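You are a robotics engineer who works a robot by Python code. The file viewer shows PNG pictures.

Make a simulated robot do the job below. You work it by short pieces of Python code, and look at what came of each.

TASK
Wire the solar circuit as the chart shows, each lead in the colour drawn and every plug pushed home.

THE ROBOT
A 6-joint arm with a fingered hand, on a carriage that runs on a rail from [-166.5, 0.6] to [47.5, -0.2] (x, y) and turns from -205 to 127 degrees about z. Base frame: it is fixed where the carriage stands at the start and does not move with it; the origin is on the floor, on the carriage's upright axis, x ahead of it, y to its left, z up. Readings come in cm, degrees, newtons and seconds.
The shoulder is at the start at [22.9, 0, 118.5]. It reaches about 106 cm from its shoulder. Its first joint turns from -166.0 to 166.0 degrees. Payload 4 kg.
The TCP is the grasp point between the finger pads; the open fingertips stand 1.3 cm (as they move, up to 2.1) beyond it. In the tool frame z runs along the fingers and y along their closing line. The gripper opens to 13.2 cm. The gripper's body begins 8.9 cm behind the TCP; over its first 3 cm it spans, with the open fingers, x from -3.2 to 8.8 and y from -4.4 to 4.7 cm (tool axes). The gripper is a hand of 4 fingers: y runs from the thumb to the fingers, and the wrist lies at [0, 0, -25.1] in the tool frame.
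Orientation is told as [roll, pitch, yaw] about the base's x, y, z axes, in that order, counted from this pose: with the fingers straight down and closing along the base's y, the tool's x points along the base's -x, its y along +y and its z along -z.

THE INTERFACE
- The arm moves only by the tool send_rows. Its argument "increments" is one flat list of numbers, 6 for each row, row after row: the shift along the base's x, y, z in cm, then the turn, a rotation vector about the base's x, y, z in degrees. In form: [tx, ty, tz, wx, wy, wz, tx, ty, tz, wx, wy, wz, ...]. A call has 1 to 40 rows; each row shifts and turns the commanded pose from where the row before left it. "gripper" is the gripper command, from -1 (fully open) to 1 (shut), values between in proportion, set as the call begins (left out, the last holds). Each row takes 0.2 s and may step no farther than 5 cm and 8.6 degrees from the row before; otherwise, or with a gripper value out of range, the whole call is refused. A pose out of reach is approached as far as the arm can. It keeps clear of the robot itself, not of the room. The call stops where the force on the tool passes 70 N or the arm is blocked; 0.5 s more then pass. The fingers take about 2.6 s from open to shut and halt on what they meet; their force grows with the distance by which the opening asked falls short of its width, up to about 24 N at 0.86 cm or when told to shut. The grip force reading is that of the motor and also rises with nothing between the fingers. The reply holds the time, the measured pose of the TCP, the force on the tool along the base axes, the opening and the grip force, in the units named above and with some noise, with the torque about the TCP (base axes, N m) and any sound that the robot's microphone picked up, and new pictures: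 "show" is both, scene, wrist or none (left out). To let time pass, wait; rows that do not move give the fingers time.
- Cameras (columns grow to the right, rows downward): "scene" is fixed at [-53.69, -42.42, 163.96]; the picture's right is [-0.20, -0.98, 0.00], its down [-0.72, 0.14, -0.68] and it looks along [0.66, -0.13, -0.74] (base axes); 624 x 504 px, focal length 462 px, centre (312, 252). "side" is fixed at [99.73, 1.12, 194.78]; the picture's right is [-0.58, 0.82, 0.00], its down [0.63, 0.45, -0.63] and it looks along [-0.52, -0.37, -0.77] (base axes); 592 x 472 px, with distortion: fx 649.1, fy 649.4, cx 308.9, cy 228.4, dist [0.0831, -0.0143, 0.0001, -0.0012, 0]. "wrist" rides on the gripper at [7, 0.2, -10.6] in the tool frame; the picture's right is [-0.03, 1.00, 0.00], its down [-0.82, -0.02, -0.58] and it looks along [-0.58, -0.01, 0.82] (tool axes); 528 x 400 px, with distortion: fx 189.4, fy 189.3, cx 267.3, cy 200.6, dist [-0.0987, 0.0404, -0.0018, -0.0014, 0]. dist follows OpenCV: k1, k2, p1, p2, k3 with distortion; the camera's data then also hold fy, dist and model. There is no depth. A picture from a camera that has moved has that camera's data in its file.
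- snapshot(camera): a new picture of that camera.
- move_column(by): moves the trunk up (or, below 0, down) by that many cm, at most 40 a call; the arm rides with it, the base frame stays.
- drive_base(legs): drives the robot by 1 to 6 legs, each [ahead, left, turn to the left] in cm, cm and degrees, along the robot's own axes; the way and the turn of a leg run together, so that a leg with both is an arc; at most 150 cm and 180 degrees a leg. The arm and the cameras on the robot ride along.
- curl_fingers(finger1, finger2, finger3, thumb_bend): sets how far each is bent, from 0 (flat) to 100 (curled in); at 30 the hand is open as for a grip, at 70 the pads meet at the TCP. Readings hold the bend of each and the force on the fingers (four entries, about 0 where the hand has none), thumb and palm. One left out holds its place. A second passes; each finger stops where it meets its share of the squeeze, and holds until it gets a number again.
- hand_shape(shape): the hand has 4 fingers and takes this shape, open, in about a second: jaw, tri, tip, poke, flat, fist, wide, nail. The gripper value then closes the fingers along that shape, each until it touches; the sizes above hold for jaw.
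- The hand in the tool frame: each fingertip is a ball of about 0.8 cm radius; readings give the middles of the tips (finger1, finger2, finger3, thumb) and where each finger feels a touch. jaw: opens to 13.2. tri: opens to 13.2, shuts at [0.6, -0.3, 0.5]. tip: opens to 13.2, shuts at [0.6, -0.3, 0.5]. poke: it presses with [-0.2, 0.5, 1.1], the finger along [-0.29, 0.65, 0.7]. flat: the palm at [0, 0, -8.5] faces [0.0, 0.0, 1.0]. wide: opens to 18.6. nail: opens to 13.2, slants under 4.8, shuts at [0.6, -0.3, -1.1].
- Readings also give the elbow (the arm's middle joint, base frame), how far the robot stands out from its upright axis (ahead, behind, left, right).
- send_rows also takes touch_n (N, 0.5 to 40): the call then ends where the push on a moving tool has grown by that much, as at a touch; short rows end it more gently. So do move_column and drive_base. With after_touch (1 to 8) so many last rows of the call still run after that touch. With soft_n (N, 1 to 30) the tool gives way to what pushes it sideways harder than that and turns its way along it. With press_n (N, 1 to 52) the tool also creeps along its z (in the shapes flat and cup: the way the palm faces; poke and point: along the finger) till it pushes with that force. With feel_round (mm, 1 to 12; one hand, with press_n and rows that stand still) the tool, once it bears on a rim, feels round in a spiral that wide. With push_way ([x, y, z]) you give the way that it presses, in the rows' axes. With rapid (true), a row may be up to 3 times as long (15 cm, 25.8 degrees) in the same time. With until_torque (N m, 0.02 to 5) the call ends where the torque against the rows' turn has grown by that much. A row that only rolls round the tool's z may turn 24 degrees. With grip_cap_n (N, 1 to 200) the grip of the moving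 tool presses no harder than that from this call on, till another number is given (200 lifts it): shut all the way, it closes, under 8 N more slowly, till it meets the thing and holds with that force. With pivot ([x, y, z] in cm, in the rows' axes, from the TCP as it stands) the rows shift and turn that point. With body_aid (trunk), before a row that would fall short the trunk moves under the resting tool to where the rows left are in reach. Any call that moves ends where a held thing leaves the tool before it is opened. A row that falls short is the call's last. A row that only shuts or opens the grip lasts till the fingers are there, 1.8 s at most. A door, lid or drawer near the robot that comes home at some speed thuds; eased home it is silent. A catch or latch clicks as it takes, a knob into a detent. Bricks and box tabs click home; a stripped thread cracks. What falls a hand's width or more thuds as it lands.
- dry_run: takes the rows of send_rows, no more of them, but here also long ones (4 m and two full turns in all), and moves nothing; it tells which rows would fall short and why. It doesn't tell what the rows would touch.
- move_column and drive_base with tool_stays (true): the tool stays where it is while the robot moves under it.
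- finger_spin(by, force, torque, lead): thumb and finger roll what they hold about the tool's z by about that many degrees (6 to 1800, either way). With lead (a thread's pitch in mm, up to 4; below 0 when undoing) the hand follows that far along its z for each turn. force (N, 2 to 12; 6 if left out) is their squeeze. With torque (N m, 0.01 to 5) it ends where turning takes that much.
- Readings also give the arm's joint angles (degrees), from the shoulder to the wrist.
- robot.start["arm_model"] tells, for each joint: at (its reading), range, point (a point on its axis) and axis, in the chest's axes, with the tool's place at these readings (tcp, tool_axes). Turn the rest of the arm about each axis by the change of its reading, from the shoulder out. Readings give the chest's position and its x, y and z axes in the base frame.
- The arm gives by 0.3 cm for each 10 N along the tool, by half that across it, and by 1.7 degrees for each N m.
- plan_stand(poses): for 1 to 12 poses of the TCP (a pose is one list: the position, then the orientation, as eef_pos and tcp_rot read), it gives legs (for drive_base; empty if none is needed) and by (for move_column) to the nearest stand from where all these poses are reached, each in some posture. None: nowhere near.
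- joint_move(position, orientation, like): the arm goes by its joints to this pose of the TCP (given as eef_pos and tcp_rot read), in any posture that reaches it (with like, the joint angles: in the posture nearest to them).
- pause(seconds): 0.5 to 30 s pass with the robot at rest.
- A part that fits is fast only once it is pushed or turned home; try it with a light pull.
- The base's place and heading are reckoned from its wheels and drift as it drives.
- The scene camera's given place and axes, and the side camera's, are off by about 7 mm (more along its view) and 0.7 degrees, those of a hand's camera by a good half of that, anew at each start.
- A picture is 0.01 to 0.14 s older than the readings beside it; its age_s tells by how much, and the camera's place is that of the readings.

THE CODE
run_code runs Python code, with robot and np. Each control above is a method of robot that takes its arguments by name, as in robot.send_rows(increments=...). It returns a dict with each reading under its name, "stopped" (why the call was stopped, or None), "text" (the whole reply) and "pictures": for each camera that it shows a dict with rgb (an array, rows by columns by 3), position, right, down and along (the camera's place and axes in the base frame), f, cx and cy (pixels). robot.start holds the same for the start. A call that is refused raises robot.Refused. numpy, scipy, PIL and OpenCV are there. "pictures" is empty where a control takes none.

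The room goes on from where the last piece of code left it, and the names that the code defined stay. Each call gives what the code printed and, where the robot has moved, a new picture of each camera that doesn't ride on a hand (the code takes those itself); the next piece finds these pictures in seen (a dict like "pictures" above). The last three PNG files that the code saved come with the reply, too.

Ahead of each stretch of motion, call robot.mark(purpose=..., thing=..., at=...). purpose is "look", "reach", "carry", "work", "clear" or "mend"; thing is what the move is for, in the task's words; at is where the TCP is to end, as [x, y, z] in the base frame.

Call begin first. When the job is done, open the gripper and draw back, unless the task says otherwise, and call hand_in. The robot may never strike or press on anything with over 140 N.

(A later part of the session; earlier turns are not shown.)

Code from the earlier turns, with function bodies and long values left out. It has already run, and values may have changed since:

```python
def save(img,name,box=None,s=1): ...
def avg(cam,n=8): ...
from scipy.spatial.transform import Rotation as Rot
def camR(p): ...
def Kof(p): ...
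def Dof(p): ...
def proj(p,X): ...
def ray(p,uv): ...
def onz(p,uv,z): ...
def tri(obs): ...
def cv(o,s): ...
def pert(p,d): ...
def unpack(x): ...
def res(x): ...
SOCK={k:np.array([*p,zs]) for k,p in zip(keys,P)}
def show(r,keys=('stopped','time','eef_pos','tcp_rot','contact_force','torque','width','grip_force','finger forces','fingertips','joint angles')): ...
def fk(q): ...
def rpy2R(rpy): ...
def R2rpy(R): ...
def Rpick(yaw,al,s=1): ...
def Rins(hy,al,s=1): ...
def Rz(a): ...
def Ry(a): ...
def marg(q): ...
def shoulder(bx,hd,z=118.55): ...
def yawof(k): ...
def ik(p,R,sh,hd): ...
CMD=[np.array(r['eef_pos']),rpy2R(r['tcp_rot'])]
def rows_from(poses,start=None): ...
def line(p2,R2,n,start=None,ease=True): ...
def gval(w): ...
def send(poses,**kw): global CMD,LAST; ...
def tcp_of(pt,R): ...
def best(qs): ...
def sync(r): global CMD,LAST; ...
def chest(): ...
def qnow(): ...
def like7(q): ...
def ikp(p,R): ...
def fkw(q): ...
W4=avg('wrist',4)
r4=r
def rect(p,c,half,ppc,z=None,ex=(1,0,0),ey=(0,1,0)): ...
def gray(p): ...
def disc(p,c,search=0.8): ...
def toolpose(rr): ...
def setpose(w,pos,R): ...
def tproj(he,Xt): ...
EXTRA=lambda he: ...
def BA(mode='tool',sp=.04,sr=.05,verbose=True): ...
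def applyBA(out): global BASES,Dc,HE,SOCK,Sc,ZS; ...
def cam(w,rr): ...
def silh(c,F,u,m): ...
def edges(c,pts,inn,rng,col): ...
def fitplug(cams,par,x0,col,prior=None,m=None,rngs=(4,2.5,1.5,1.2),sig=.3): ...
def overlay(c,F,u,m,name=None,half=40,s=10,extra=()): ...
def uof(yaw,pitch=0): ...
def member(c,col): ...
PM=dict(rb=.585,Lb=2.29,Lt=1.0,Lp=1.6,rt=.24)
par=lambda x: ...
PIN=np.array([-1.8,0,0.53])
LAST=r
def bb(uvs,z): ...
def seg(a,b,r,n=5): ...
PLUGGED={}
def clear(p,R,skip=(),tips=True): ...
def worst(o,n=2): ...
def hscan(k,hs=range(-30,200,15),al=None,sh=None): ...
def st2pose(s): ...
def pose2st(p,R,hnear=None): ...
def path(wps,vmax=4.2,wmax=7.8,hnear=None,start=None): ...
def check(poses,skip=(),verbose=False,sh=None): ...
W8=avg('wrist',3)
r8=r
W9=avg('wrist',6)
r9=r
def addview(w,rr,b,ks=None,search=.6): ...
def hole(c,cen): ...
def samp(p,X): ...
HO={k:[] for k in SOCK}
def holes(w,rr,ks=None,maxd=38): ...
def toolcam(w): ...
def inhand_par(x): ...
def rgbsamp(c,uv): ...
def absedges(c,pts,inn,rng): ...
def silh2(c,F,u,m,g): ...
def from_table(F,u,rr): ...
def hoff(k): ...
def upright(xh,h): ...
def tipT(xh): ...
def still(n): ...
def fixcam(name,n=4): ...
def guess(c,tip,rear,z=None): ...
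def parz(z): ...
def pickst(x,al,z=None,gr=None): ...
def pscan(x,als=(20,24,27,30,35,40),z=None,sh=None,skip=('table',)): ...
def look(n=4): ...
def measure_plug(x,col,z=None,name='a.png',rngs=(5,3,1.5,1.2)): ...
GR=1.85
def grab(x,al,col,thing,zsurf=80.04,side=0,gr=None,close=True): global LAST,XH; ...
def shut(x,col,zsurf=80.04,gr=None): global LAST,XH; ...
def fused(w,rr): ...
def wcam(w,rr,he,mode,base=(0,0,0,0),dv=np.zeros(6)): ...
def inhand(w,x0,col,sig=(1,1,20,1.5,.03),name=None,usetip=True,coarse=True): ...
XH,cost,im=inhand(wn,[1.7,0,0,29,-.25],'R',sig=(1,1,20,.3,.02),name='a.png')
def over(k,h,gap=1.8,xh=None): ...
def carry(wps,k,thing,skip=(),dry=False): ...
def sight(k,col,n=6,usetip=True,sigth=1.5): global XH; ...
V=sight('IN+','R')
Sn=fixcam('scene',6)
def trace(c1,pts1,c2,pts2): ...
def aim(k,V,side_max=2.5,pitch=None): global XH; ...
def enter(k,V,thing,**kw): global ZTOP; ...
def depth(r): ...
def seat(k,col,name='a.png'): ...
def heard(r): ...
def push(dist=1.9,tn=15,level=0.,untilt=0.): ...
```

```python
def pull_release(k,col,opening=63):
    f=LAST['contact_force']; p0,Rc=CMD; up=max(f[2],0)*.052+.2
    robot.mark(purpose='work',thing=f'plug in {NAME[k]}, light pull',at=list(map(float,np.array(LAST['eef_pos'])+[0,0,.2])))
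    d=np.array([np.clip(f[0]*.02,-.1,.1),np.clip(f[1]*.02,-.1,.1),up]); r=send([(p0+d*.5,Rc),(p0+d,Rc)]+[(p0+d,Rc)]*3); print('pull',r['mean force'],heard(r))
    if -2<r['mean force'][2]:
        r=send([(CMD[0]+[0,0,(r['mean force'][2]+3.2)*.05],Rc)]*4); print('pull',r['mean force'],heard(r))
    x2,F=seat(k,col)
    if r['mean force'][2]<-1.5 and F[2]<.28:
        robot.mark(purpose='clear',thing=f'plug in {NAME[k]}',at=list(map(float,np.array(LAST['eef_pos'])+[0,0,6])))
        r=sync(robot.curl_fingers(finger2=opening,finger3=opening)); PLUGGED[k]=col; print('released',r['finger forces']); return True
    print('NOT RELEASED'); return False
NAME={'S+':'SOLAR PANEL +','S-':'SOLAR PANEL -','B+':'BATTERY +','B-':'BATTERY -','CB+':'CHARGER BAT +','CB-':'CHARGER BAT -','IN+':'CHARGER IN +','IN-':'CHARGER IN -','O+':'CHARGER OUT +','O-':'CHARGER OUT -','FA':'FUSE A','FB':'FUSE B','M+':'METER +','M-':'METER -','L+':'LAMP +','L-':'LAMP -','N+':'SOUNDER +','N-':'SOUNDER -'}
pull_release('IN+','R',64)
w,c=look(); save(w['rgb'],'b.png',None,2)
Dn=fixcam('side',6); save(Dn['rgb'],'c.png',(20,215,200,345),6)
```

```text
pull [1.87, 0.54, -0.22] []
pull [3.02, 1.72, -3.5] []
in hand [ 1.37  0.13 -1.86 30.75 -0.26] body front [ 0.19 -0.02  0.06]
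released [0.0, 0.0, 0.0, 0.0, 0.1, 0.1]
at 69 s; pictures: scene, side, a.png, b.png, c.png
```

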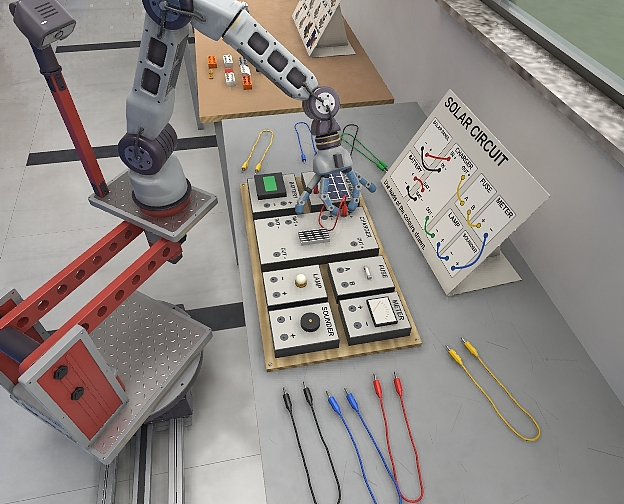

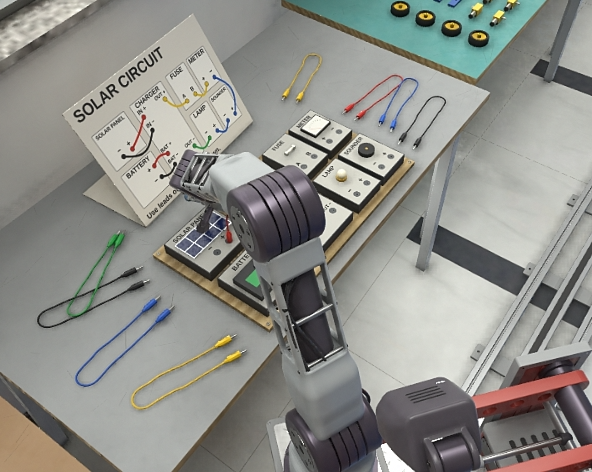

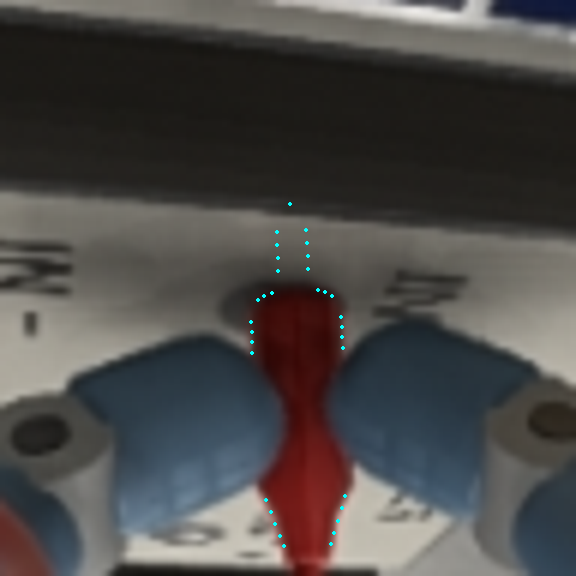

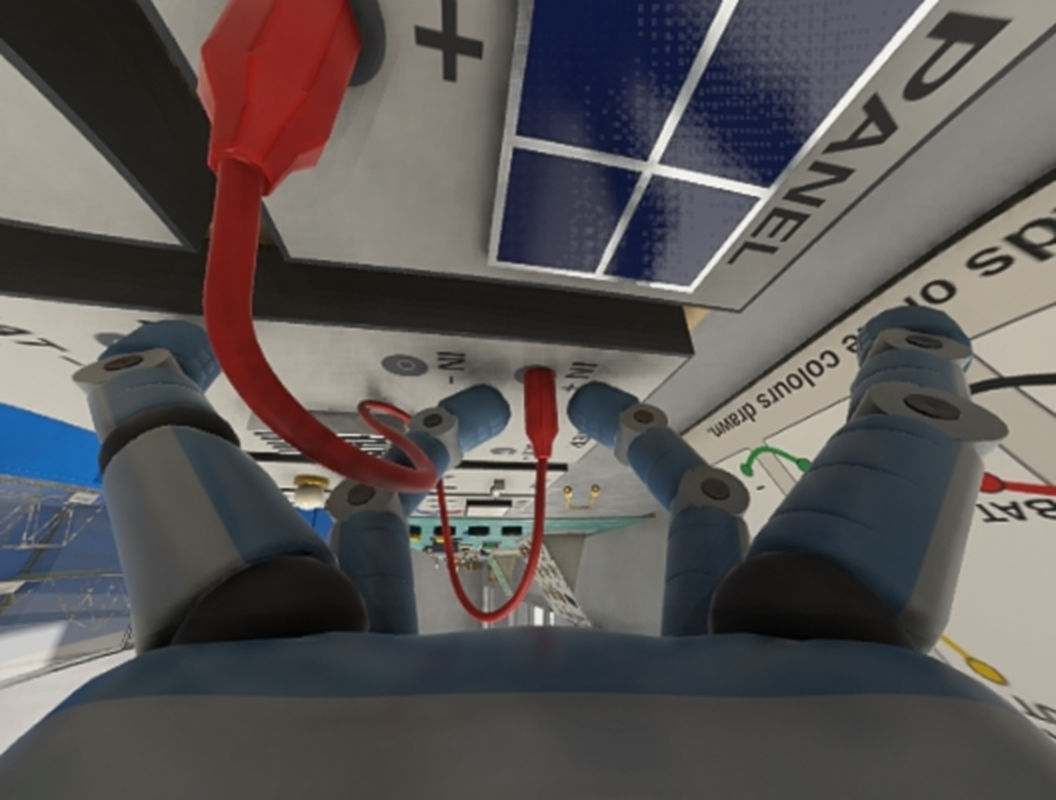

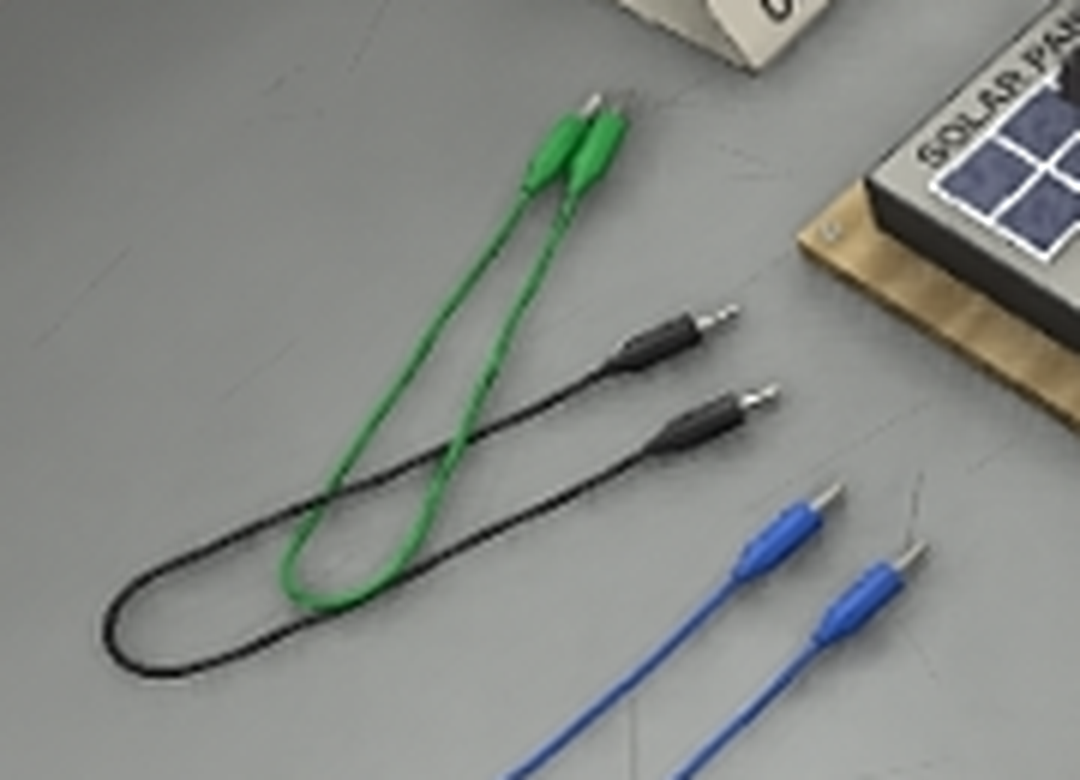

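```python
e=cv((20,215),6)
x=guess(Dn,e(778,392),e(648,450)); x,s=fitplug([Dn],par,x,'K',rngs=(1.5,1,1)); print(x)
AL=24
def leave_and_reach(k,wps,t,thing,hover=2.8,dry=False,back=1.6):
    s0=pose2st(*CMD); hv=uof(s0[3])
    P=path([[*(s0[:3]+hv*back+[0,0,2.6]),s0[3],s0[4]]]+wps+[[t[0],t[1],t[2]+hover,t[3],t[4]]])
    if not check(P,skip=(k,)) or dry: return P
    robot.mark(purpose='clear',thing=f'plug in {NAME[k]}',at=list(map(float,P[2][0])))
    r=send(P[:3])
    robot.mark(purpose='reach',thing=thing,at=list(map(float,st2pose(t)[0])))
    P=P+[P[-1]]
    for i in range(3,len(P),40):
        if r['stopped']: break
        r=send(P[i:i+40])
    show(r,('stopped','contact_force','joint angles')); return P
def leave_and_reach(k,wps,t,thing,hover=2.8,dry=False,back=1.6):
    s0=pose2st(*CMD); hv=uof(s0[3])
    P=path([[*(s0[:3]+hv*back+[0,0,2.6]),s0[3],s0[4]]]+wps+[[t[0],t[1],t[2]+hover,t[3],t[4]]])
    if not check(P,skip=(k,)) or dry: return P
    robot.mark(purpose='reach',thing=thing,at=list(map(float,st2pose(t)[0])))
    P=P+[P[-1]]
    for i in range(0,len(P),40):
        r=send(P[i:i+40])
        if r['stopped']: break
    show(r,('stopped','contact_force','joint angles')); return P
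t=pickst(x,AL); pscan(x,(24,))
P=leave_and_reach('IN+',[[34,-67.5,96,20,24],[46,-70,97,85,-20],[t[0],t[1],89,t[3]-10,t[4]+6]],t,'first plug of the black lead')
x=measure_plug(x,'K'); w,c=look(); save(w['rgb'],'b.png',None,2)
Sn=fixcam('scene',6); save(Sn['rgb'],'c.png',(280,150,400,260),8)
```

```text
[ 56.41 -72.86 158.31]
24 [[35, 46, 87, -47, 97, -126], [35, 46, 87, 133, -97, 54]] [('board', 6.3), ('modules', 8.1), ('chart', 9.1)]
rows 26 margin 3.0 max step 12.0 min|J5| 42.0 end [  35   43   86  -48   99 -128] [('modules', 2.1), ('plug S+', 3.6), ('table', 3.7)]
{'stopped': None, 'contact_force': [-0.1, -1.3, 0.1], 'joint angles': [34.5, 43.3, 0.0, 86.2, -47.6, 99.4, -128.6]}
plug [ 56.56 -72.76 157.62] cost 6.8
at 75 s; pictures: scene, side, a.png, b.png, c.png
```

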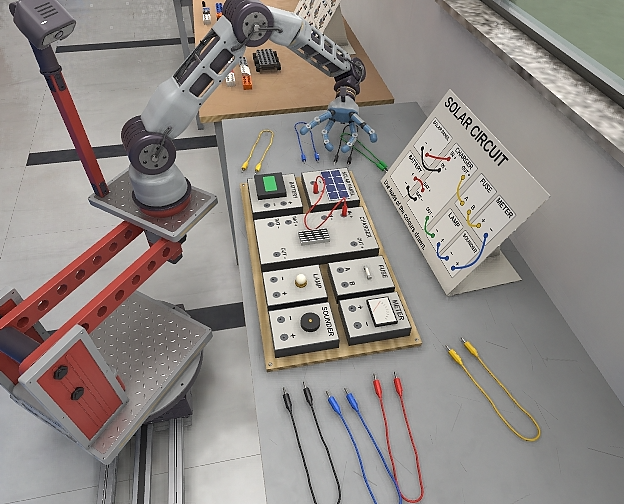

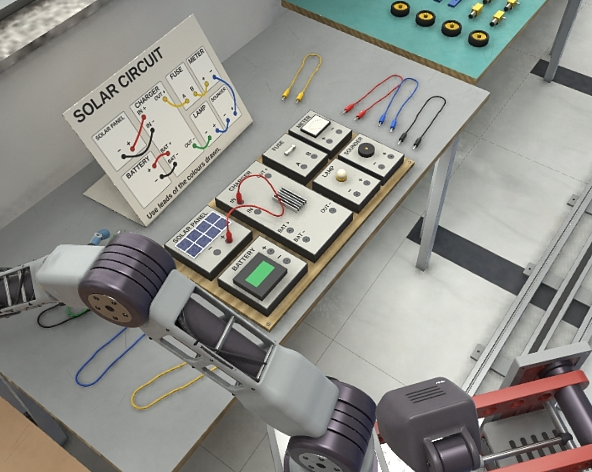

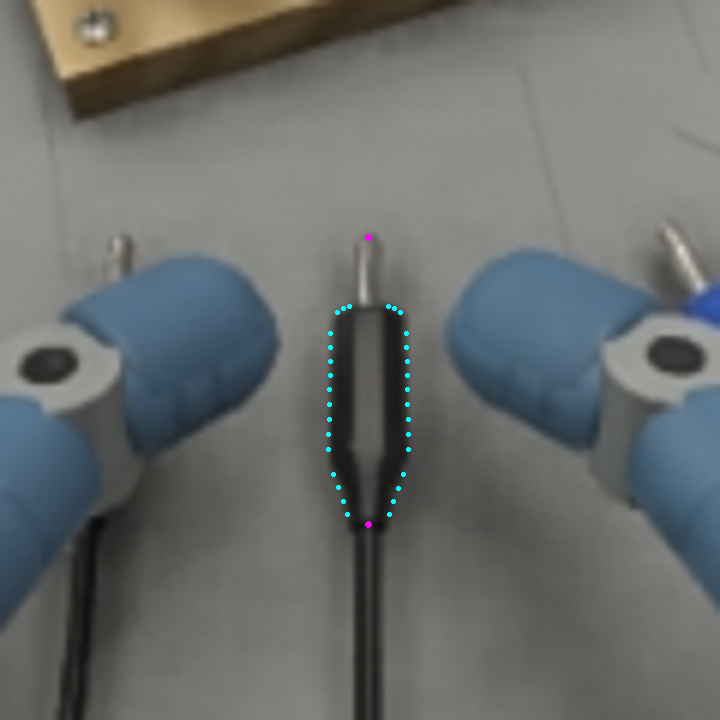

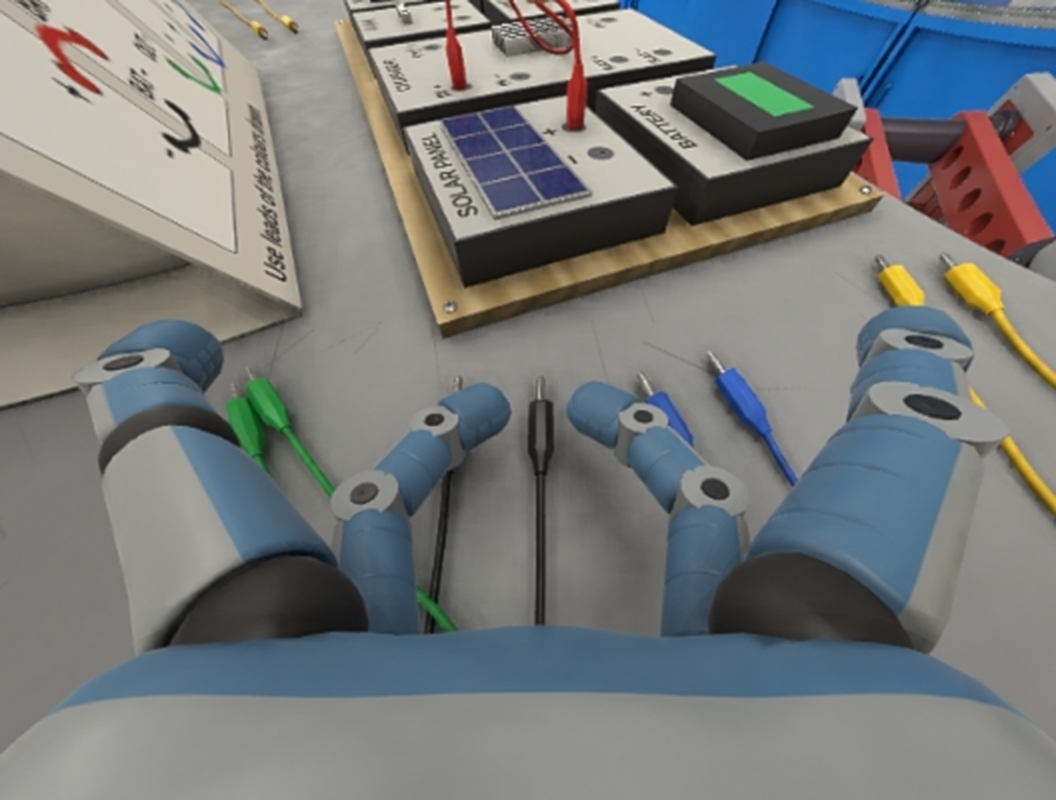

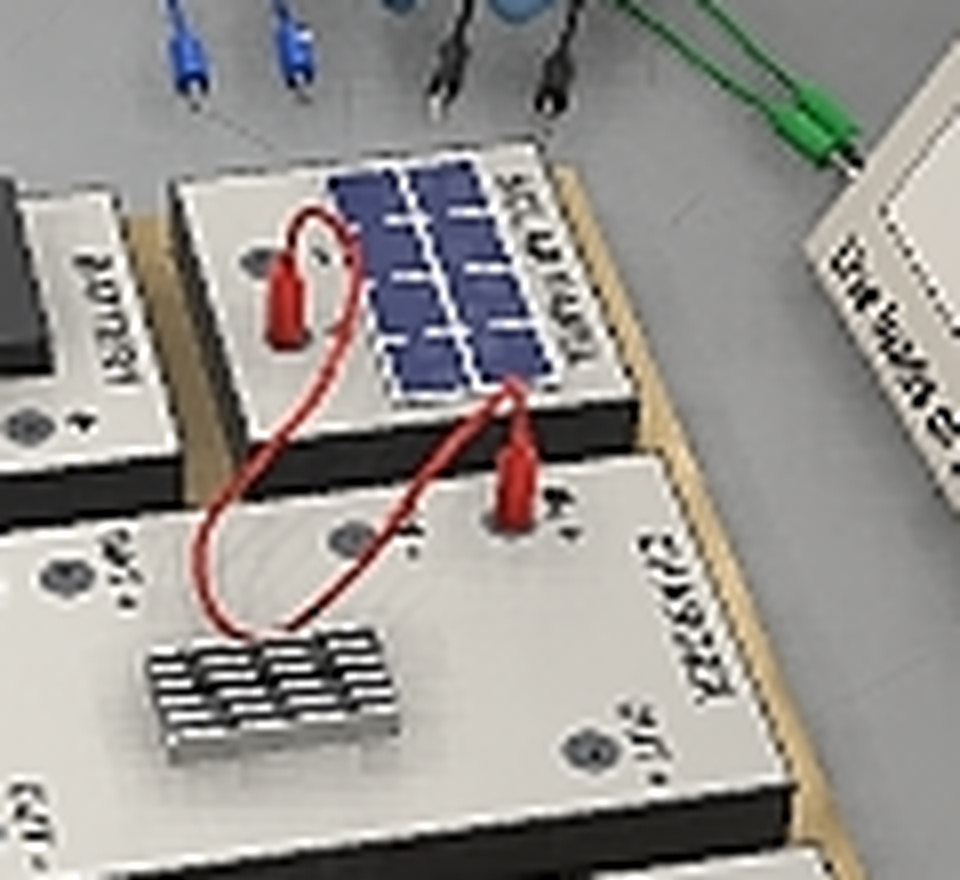

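```python
def grab(x,al,col,thing,zsurf=80.04,gr=None,close=True):
    t=pickst(x,al,zsurf,gr); p,R=st2pose(t)
    robot.mark(purpose='reach',thing=thing,at=list(map(float,p)))
    w=robot.snapshot(camera='wrist')['pictures']['wrist']; pf,Rf=fused(w,LAST)
    p=CMD[0]+p-pf; R=R@Rf.T@CMD[1]
    dz=CMD[0][2]-p[2]; top=min(1.2,dz*.5); n=max(2,int(np.ceil((dz-top)/.5)))
    P=line(p+[0,0,top],R,n,ease=False)+[(p+[0,0,h],R) for h in (.8,.45,.25,.1,-.05,-.2,-.35) if h<top]
    r=send(P,touch_n=2.0); w=robot.snapshot(camera='wrist')['pictures']['wrist']; pm,Rm=fused(w,r); zp_=(pm+Rm@PIN)[2]; print('touch',r['stopped'] is not None,'pinch z',round(zp_,2),r['contact_force'],r['finger forces'],r.get('touch'))
    if zp_>zsurf+.8+.17 or not close:
        w,c=look(); save(w['rgb'],'a.png',(150,130,390,330),4); print('NOT CLOSED'); return False
    f=sum(r['finger forces'][1:3])
    if f>.6:
        r=send([(CMD[0]+[0,0,.03+.035*f],CMD[1])]*2); print('eased',r['finger forces'])
    if max(r['finger forces'])>.8: print('NOT CLOSED'); return False
    return shut(al,col,gr)
def shut(al,col,gr=None):
    global XH
    r=robot.curl_fingers(finger2=80,finger3=80); sync(r); print(r['finger forces'],r['fingertips'][1:3],r.get('touch'))
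    w,c=look(); XH,cost,im=inhand(w,[(gr or GR)-.1,0,0,al,-.25],col,sig=(1,1,20,.3,.02),name='a.png'); print('in hand',XH,round(cost,1)); return r['grip_force']>4
grab(x,AL,'K','first plug of the black lead')
```

```text
touch True pinch z 80.85 [0.6, -0.4, -0.2] [0.0, 0.3, 0.3, 0.0, 0.0, 0.0] [None, [-2.22, 1.65, 1.49], None, None]
[0.1, 7.4, 7.6, 0.0, 0.1, 0.0] [[-1.75, 1.05, 0.31], [-1.81, -1.05, 0.3]] [None, [-1.9, 0.59, 0.32], [-1.92, -0.64, 0.31], None]
in hand [ 1.77 -0.03  0.41 24.11 -0.25] 10.0
at 79 s; pictures: scene, side, a.png
```

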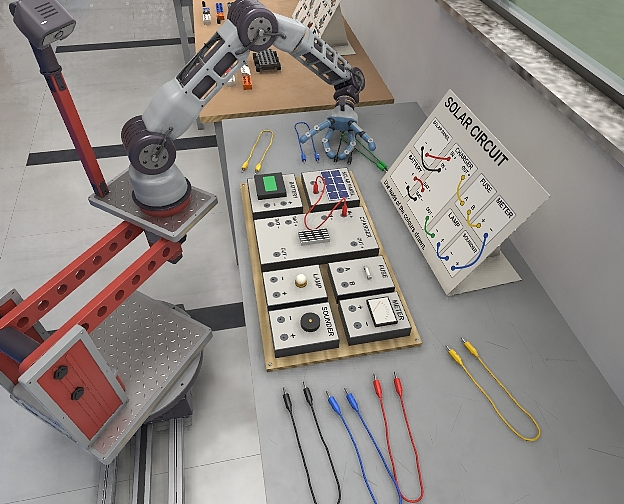

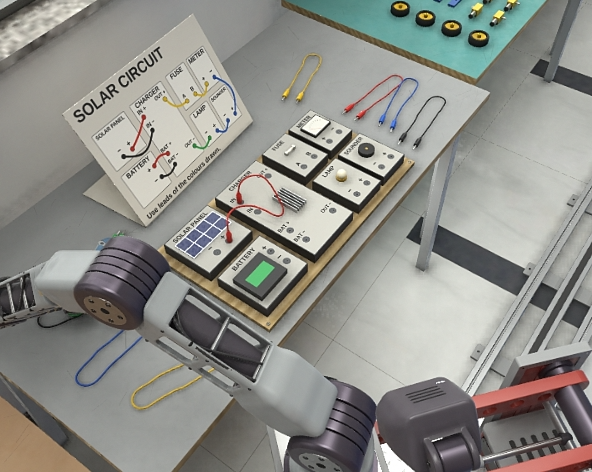

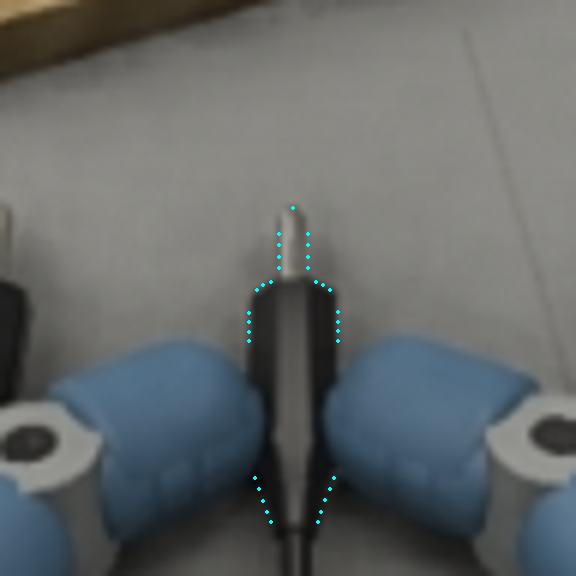

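```python
GRs=GR; GR=1.4; hscan('S-',range(48,72,4),al=24); GR=GRs
s0=pose2st(*CMD)
P=carry([[s0[0]-.3,s0[1],84.5,s0[3],s0[4]+3],[54,-70,91,140,-32],[47,-65.5,93.5,92,2],over('S-',62,3.6),over('S-',60,1.5)],'S-','black lead, plug for SOLAR PANEL -')
V=sight('S-','K')
```

```text
S- 48 [ 69   2 131 -21  27 -49] [('battery', -0.5), ('solar', 1.1)]
S- 52 [ 70   1 132 -17  25 -57] [('battery', 0.1), ('solar', 1.2)]
S- 56 [ 71   1 132 -13  24 -66] [('battery', 0.6), ('plug S+', 1.1)]
S- 60 [ 73   1 132  -8  24 -76] [('plug S+', 0.9), ('battery', 1.1)]
S- 64 [ 74   1 132  -2  23 -86] [('plug S+', 0.7), ('solar', 1.4)]
S- 68 [ 75   1 132   3  23 -96] [('plug S+', 0.4), ('solar', 1.5)]
rows 20 margin 17.0 max step 13.0 min|J5| 29.0 end [ 72  -3 130  -6  29 -77] [('table', 3.0), ('plug S+', 3.1), ('battery', 3.2)]
{'stopped': None, 'contact_force': [0.0, -0.1, 0.3], 'grip_force': 6.3, 'joint angles': [72.5, -3.0, 0.0, 129.9, -5.9, 29.2, -78.0]}
in hand [ 1.77 -0.03  0.41 24.11 -0.25] -> [ 1.8  -0.05 -2.84 26.59 -0.24] 10.6 disc (array([0.01, 0.08, 0.  ]), 0.011, 0.821)
hole [0.04 0.09 0.  ] 0.67 before [[0.04, 0.12, 0.9, 28.92], [0.05, 0.14, 0.94, 24.69], [0.05, 0.12, 0.83, 15.08]]
at 86 s; pictures: scene, side, a.png, b.png
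```

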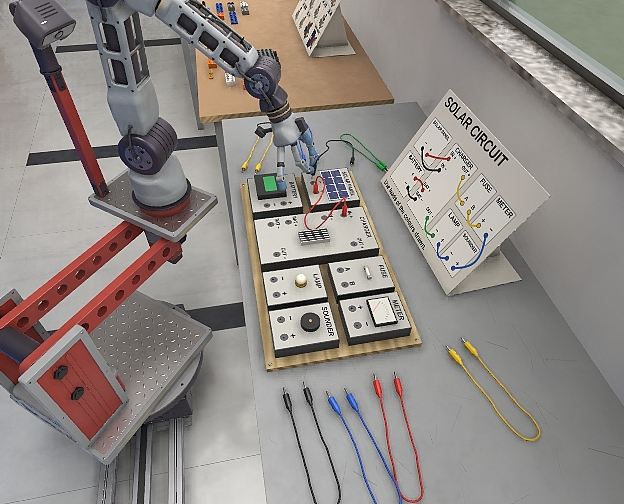

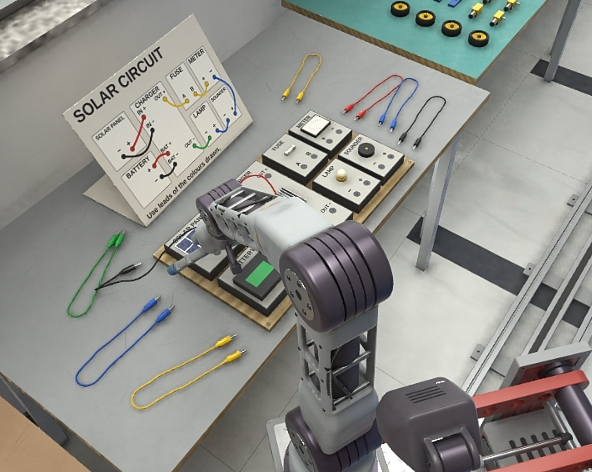

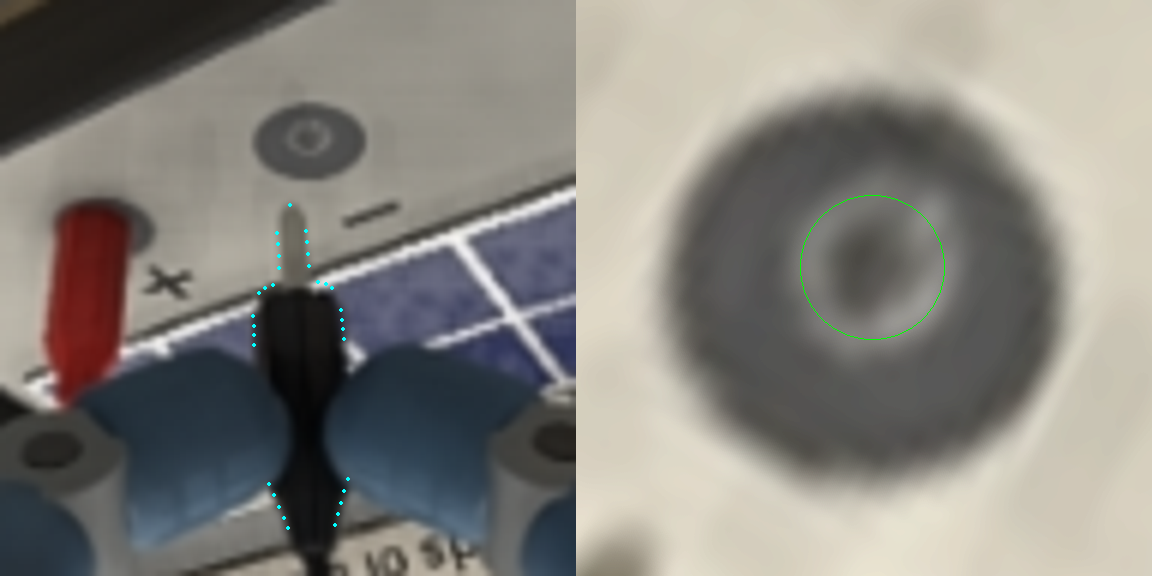

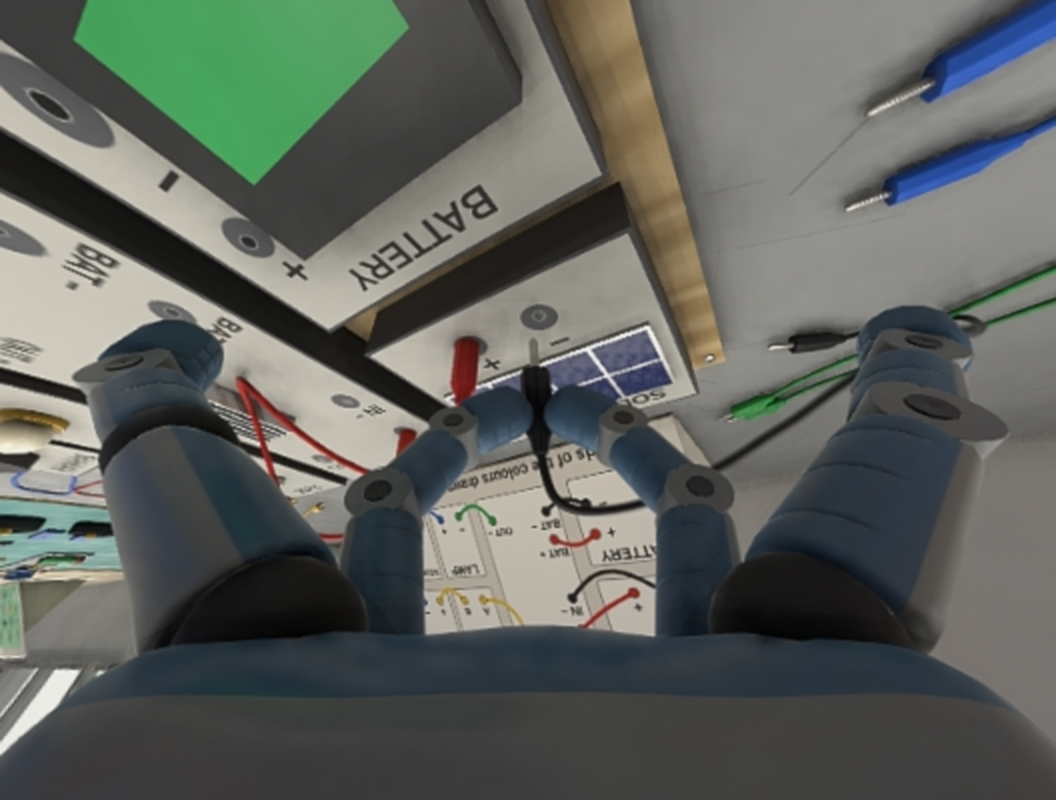

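```python
print(LAST['fingertips'],LAST.get('touch'),LAST['finger forces'],LAST['bend'])
Dn=fixcam('side',6); save(Dn['rgb'],'a.png',(50,215,200,335),7)
Sn=fixcam('scene',6); save(Sn['rgb'],'b.png',(280,115,400,215),8)
x2,cost,im=inhand(V['w'],XH,'K',sig=(1,1,20,4,.3)); print(x2,cost); F,u,_=inhand_par(x2); print(tipT(x2),tipT(V['xh']))
p,R=V['p'],V['R']; F,u,_=inhand_par(V['xh']); overlay(Sn,p+R@F,R@u,PM,'c.png',half=16,s=24);
```

```text
[[1.84, 10.15, -1.28], [-1.8, 1.01, 0.26], [-1.79, -1.02, 0.31], [1.82, -10.0, -1.4]] [None, [-2.01, 0.5, 0.37], [-2.11, -0.53, 0.42], None] [0.0, 6.6, 5.9, 0.0, 0.1, 0.0] [2.0, 70.0, 70.0, 0.0]
[ 1.73 -0.05 -2.94 26.33 -0.12] 8.729611257475284
[-0.44 -0.22  3.57] [-0.49 -0.22  3.68]
at 87 s; pictures: a.png, b.png, c.png
```

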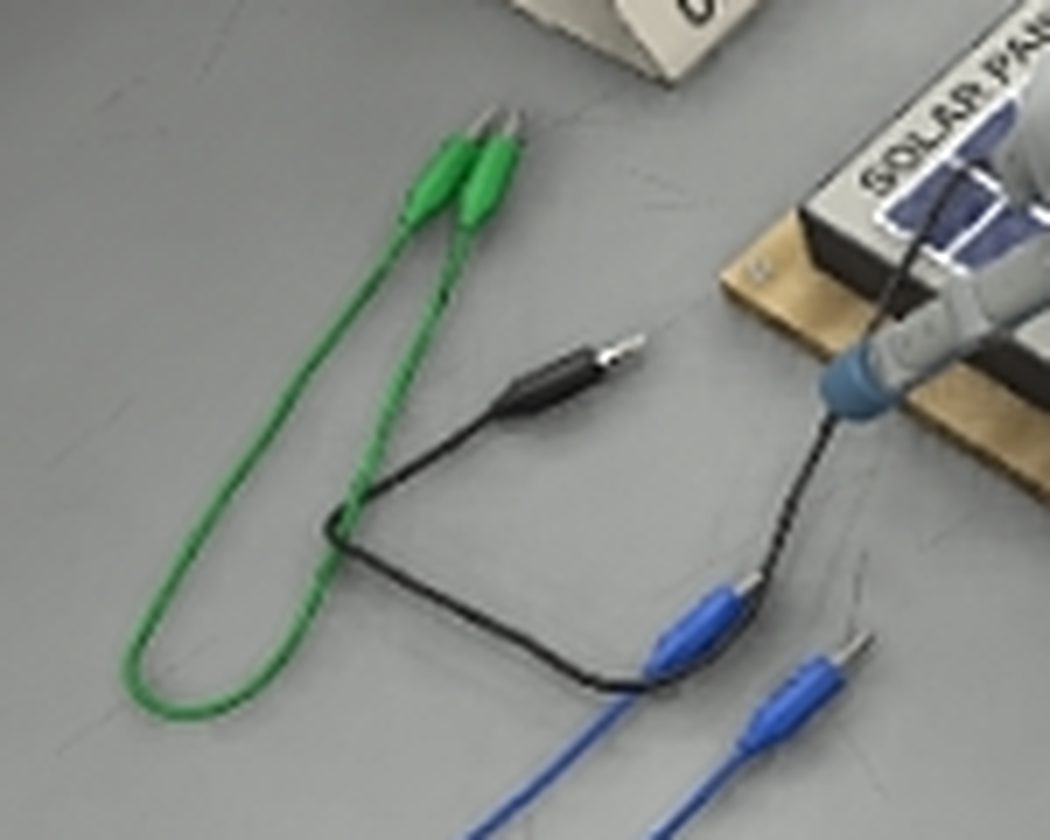

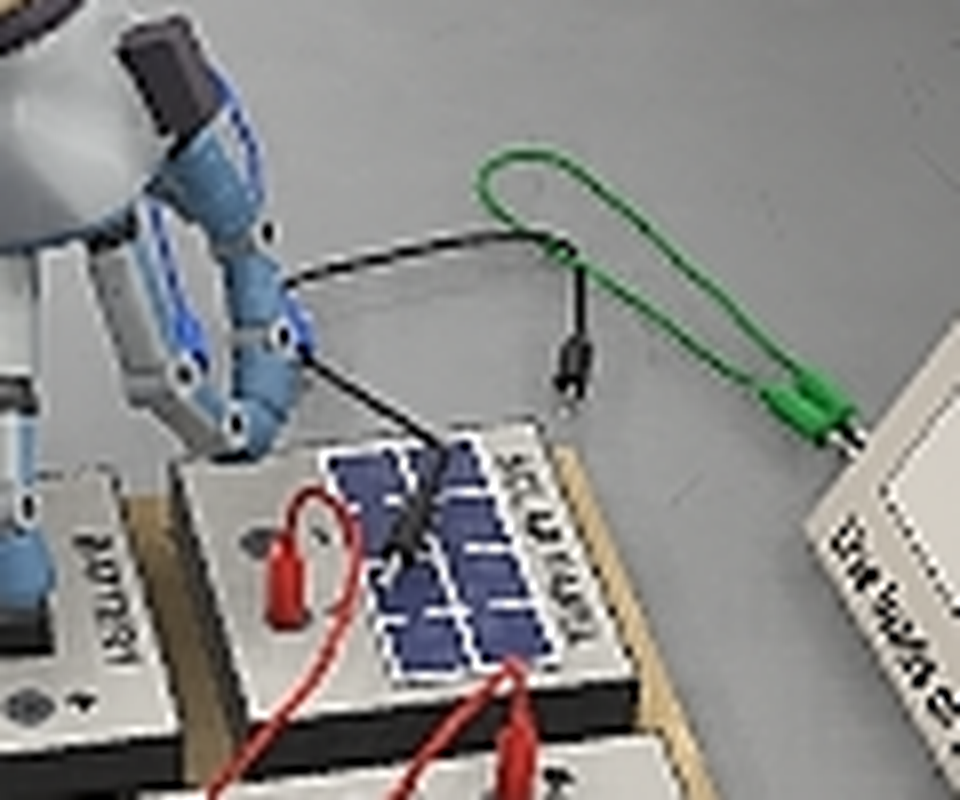

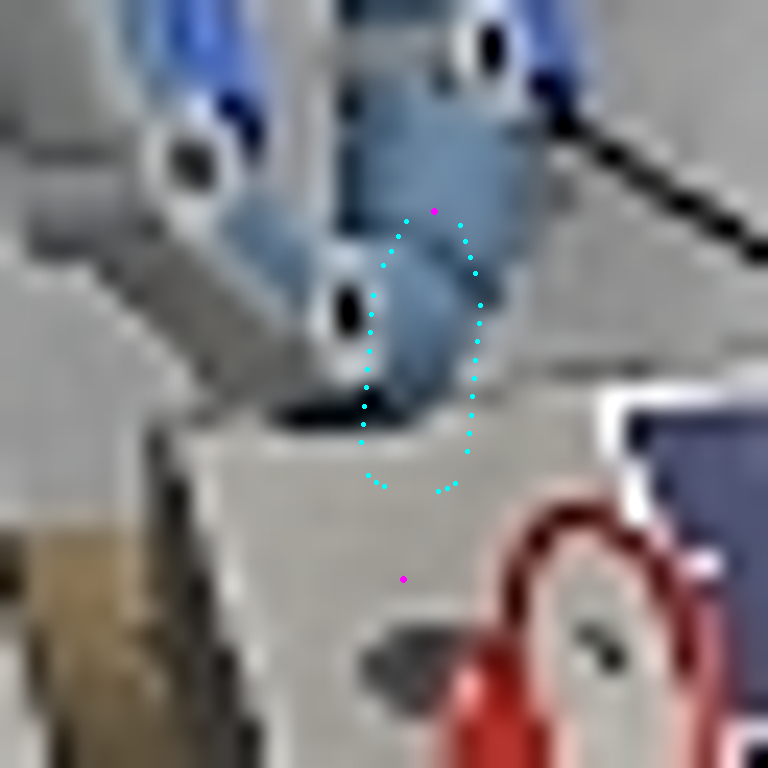

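```python
robot.mark(purpose='mend',thing='black plug that slipped onto the solar panel',at=[44,-69,86])
r=sync(robot.curl_fingers(finger2=64,finger3=64)); show(r,('time','fingertips','finger forces','bend'))
w,c=look(4); save(w['rgb'],'a.png',None,2); Wd,cd=w,c
Sn=fixcam('scene',4); e=cv((280,115),8)
x=guess(Sn,e(384,580),e(441,480),85.05); print(x)
overlay(c,*parz(85.05)(x),'b.png',half=40,s=9);
```

```text
{'time': 88.0, 'fingertips': [[1.84, 10.15, -1.28], [-1.85, 1.75, 0.5], [-1.83, -1.79, 0.5], [1.82, -10.0, -1.4]], 'finger forces': [0.0, 0.0, 0.1, 0.1, 0.0, 0.1], 'bend': [2.0, 64.0, 64.0, 0.0]}
[ 41.27 -67.69 147.47]
at 88 s; pictures: scene, side, a.png, b.png
```

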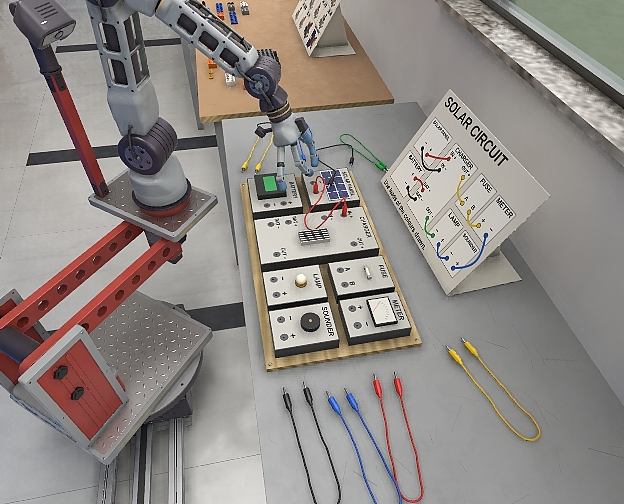

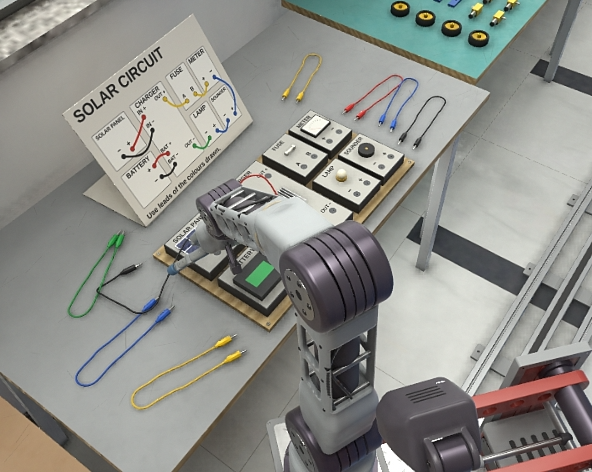

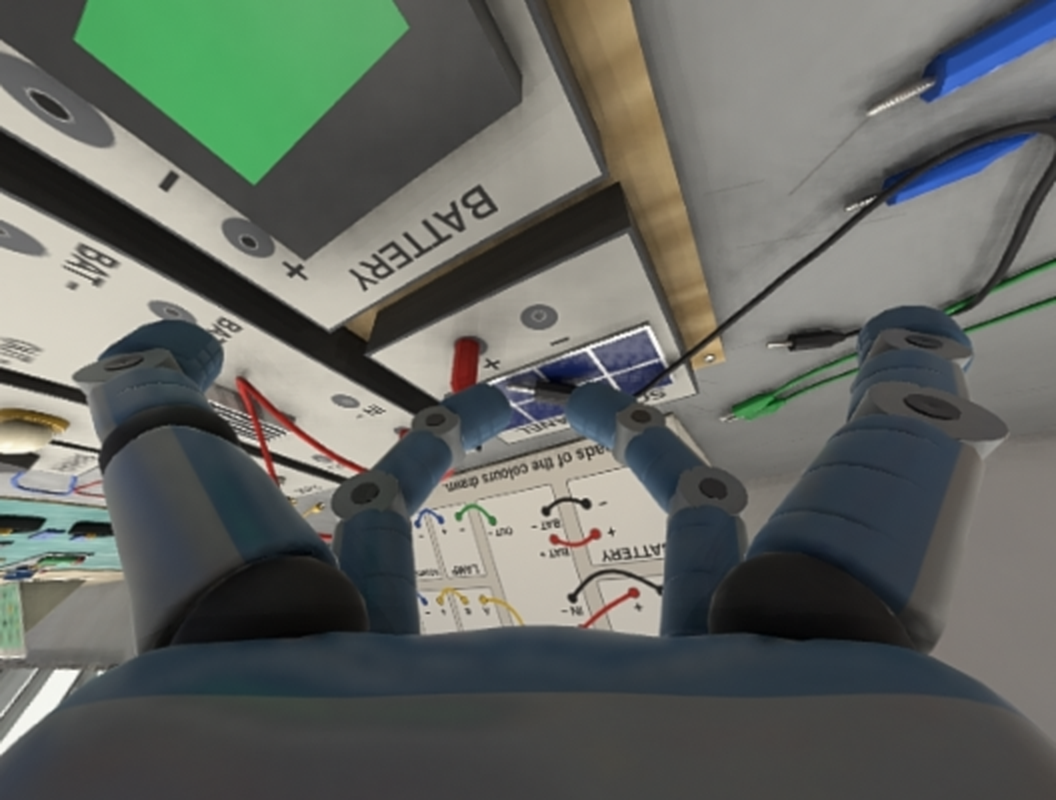

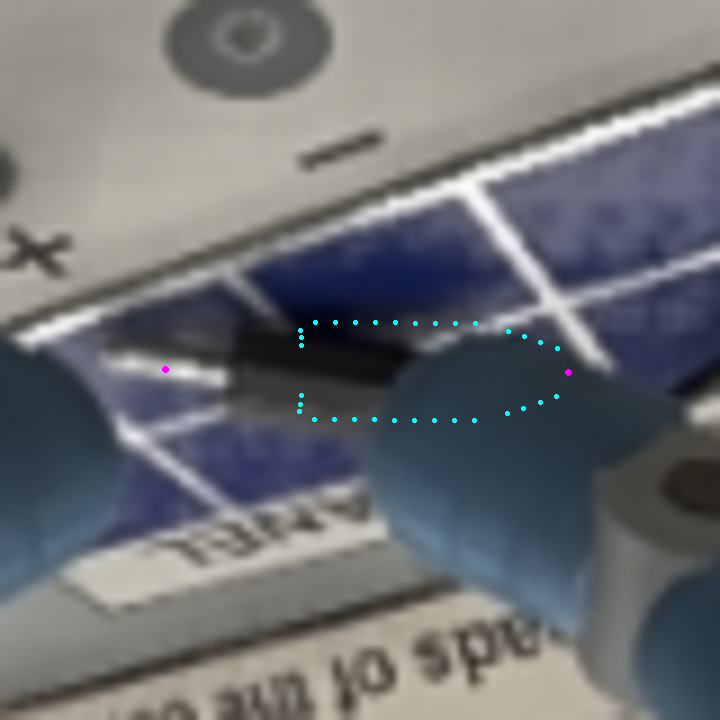

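```python
F,u,_=parz(85.05)(x); u0=proj(cd,F-u*.8)[0]; o=np.array([int(u0[0]-40),int(u0[1]-40)]); f=cv(o,9)
T1=tri([(cd,f(100,357)),(Sn,e(384,580))]); T2=tri([(cd,f(230,376)),(Sn,e(399,556))]); print(T1,T2)
c8=cam(W8,r8); c9=cam(W9,r9); h=cv((0,0),2); c4=cam(W4,r4)
print('cell corner',tri([(c9,h(747,221)),(cd,h(650,325)),(c4,h(368,268))]), tri([(c9,h(798,297)),(cd,h(671,380)),(c4,h(277,286))]))
d_=T1[0]-T2[0]; x=np.array([T2[0][0],T2[0][1],np.degrees(np.arctan2(d_[1],d_[0]))]); print(x)
pscan(x,(22,24,26),z=84.45,skip=('solar','modules'))
```

```text
(array([ 39.38, -66.45,  85.05]), [0.17759083621868557, 0.17759083621866054]) (array([ 40.56, -67.32,  85.12]), [0.03785354371956723, 0.03785354371959678])
cell corner (array([ 47.32, -66.2 ,  84.28]), [0.034505942183573814, 0.05445015775097348, 0.0627150255692885]) (array([ 47.03, -71.72,  84.2 ]), [0.07486607305058947, 0.10696421370803148, 0.045797419696574096])
[ 40.56 -67.32 143.65]
22 [[52, 40, 91, -50, 99, -129], [52, 40, 91, 130, -99, 51]] [('board', 3.1), ('plug S+', 3.9), ('table', 4.4)]
24 [[52, 39, 91, -49, 97, -129], [52, 39, 91, 131, -97, 51]] [('board', 3.1), ('plug S+', 3.9), ('table', 4.4)]
26 [[52, 39, 91, -48, 96, -130], [52, 39, 91, 132, -96, 50]] [('board', 3.1), ('plug S+', 3.9), ('table', 4.4)]
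at 88 s; pictures: none, as the robot has not moved
```

```python
GR=1.5; AL=22; t=pickst(x,AL,84.45)
def goto(wps,purpose,thing,skip=(),dry=False,at=None):
    P=path(wps)
    if not check(P,skip=skip) or dry: return P
    robot.mark(purpose=purpose,thing=thing,at=list(map(float,P[-1][0] if at is None else at)))
    P=P+[P[-1]]
    for i in range(0,len(P),40):
        r=send(P[i:i+40])
        if r['stopped']: break
    show(r,('time','stopped','contact_force','grip_force','joint angles')); return P
P=goto([[45,-65,93.5,90,-8],[43,-68,92,132,-55],[t[0],t[1],t[2]+2.6,t[3],t[4]]],'mend','black plug that slipped onto the solar panel')
x=measure_plug(x,'K',85.03); w,c=look(2); save(w['rgb'],'b.png',None,2)
```

```text
rows 17 margin 11.0 max step 9.0 min|J5| 34.0 end [  52   38   90  -51  100 -131] [('plug S+', 3.3), ('solar', 3.3), ('modules', 3.6)]
{'time': 91.9, 'stopped': None, 'contact_force': [0.3, 1.0, 0.2], 'grip_force': 0.1, 'joint angles': [51.7, 38.1, 0.0, 90.5, -50.8, 100.1, -130.8]}
plug [ 40.6  -67.16 148.13] cost 11.6
at 92 s; pictures: scene, side, a.png, b.png
```

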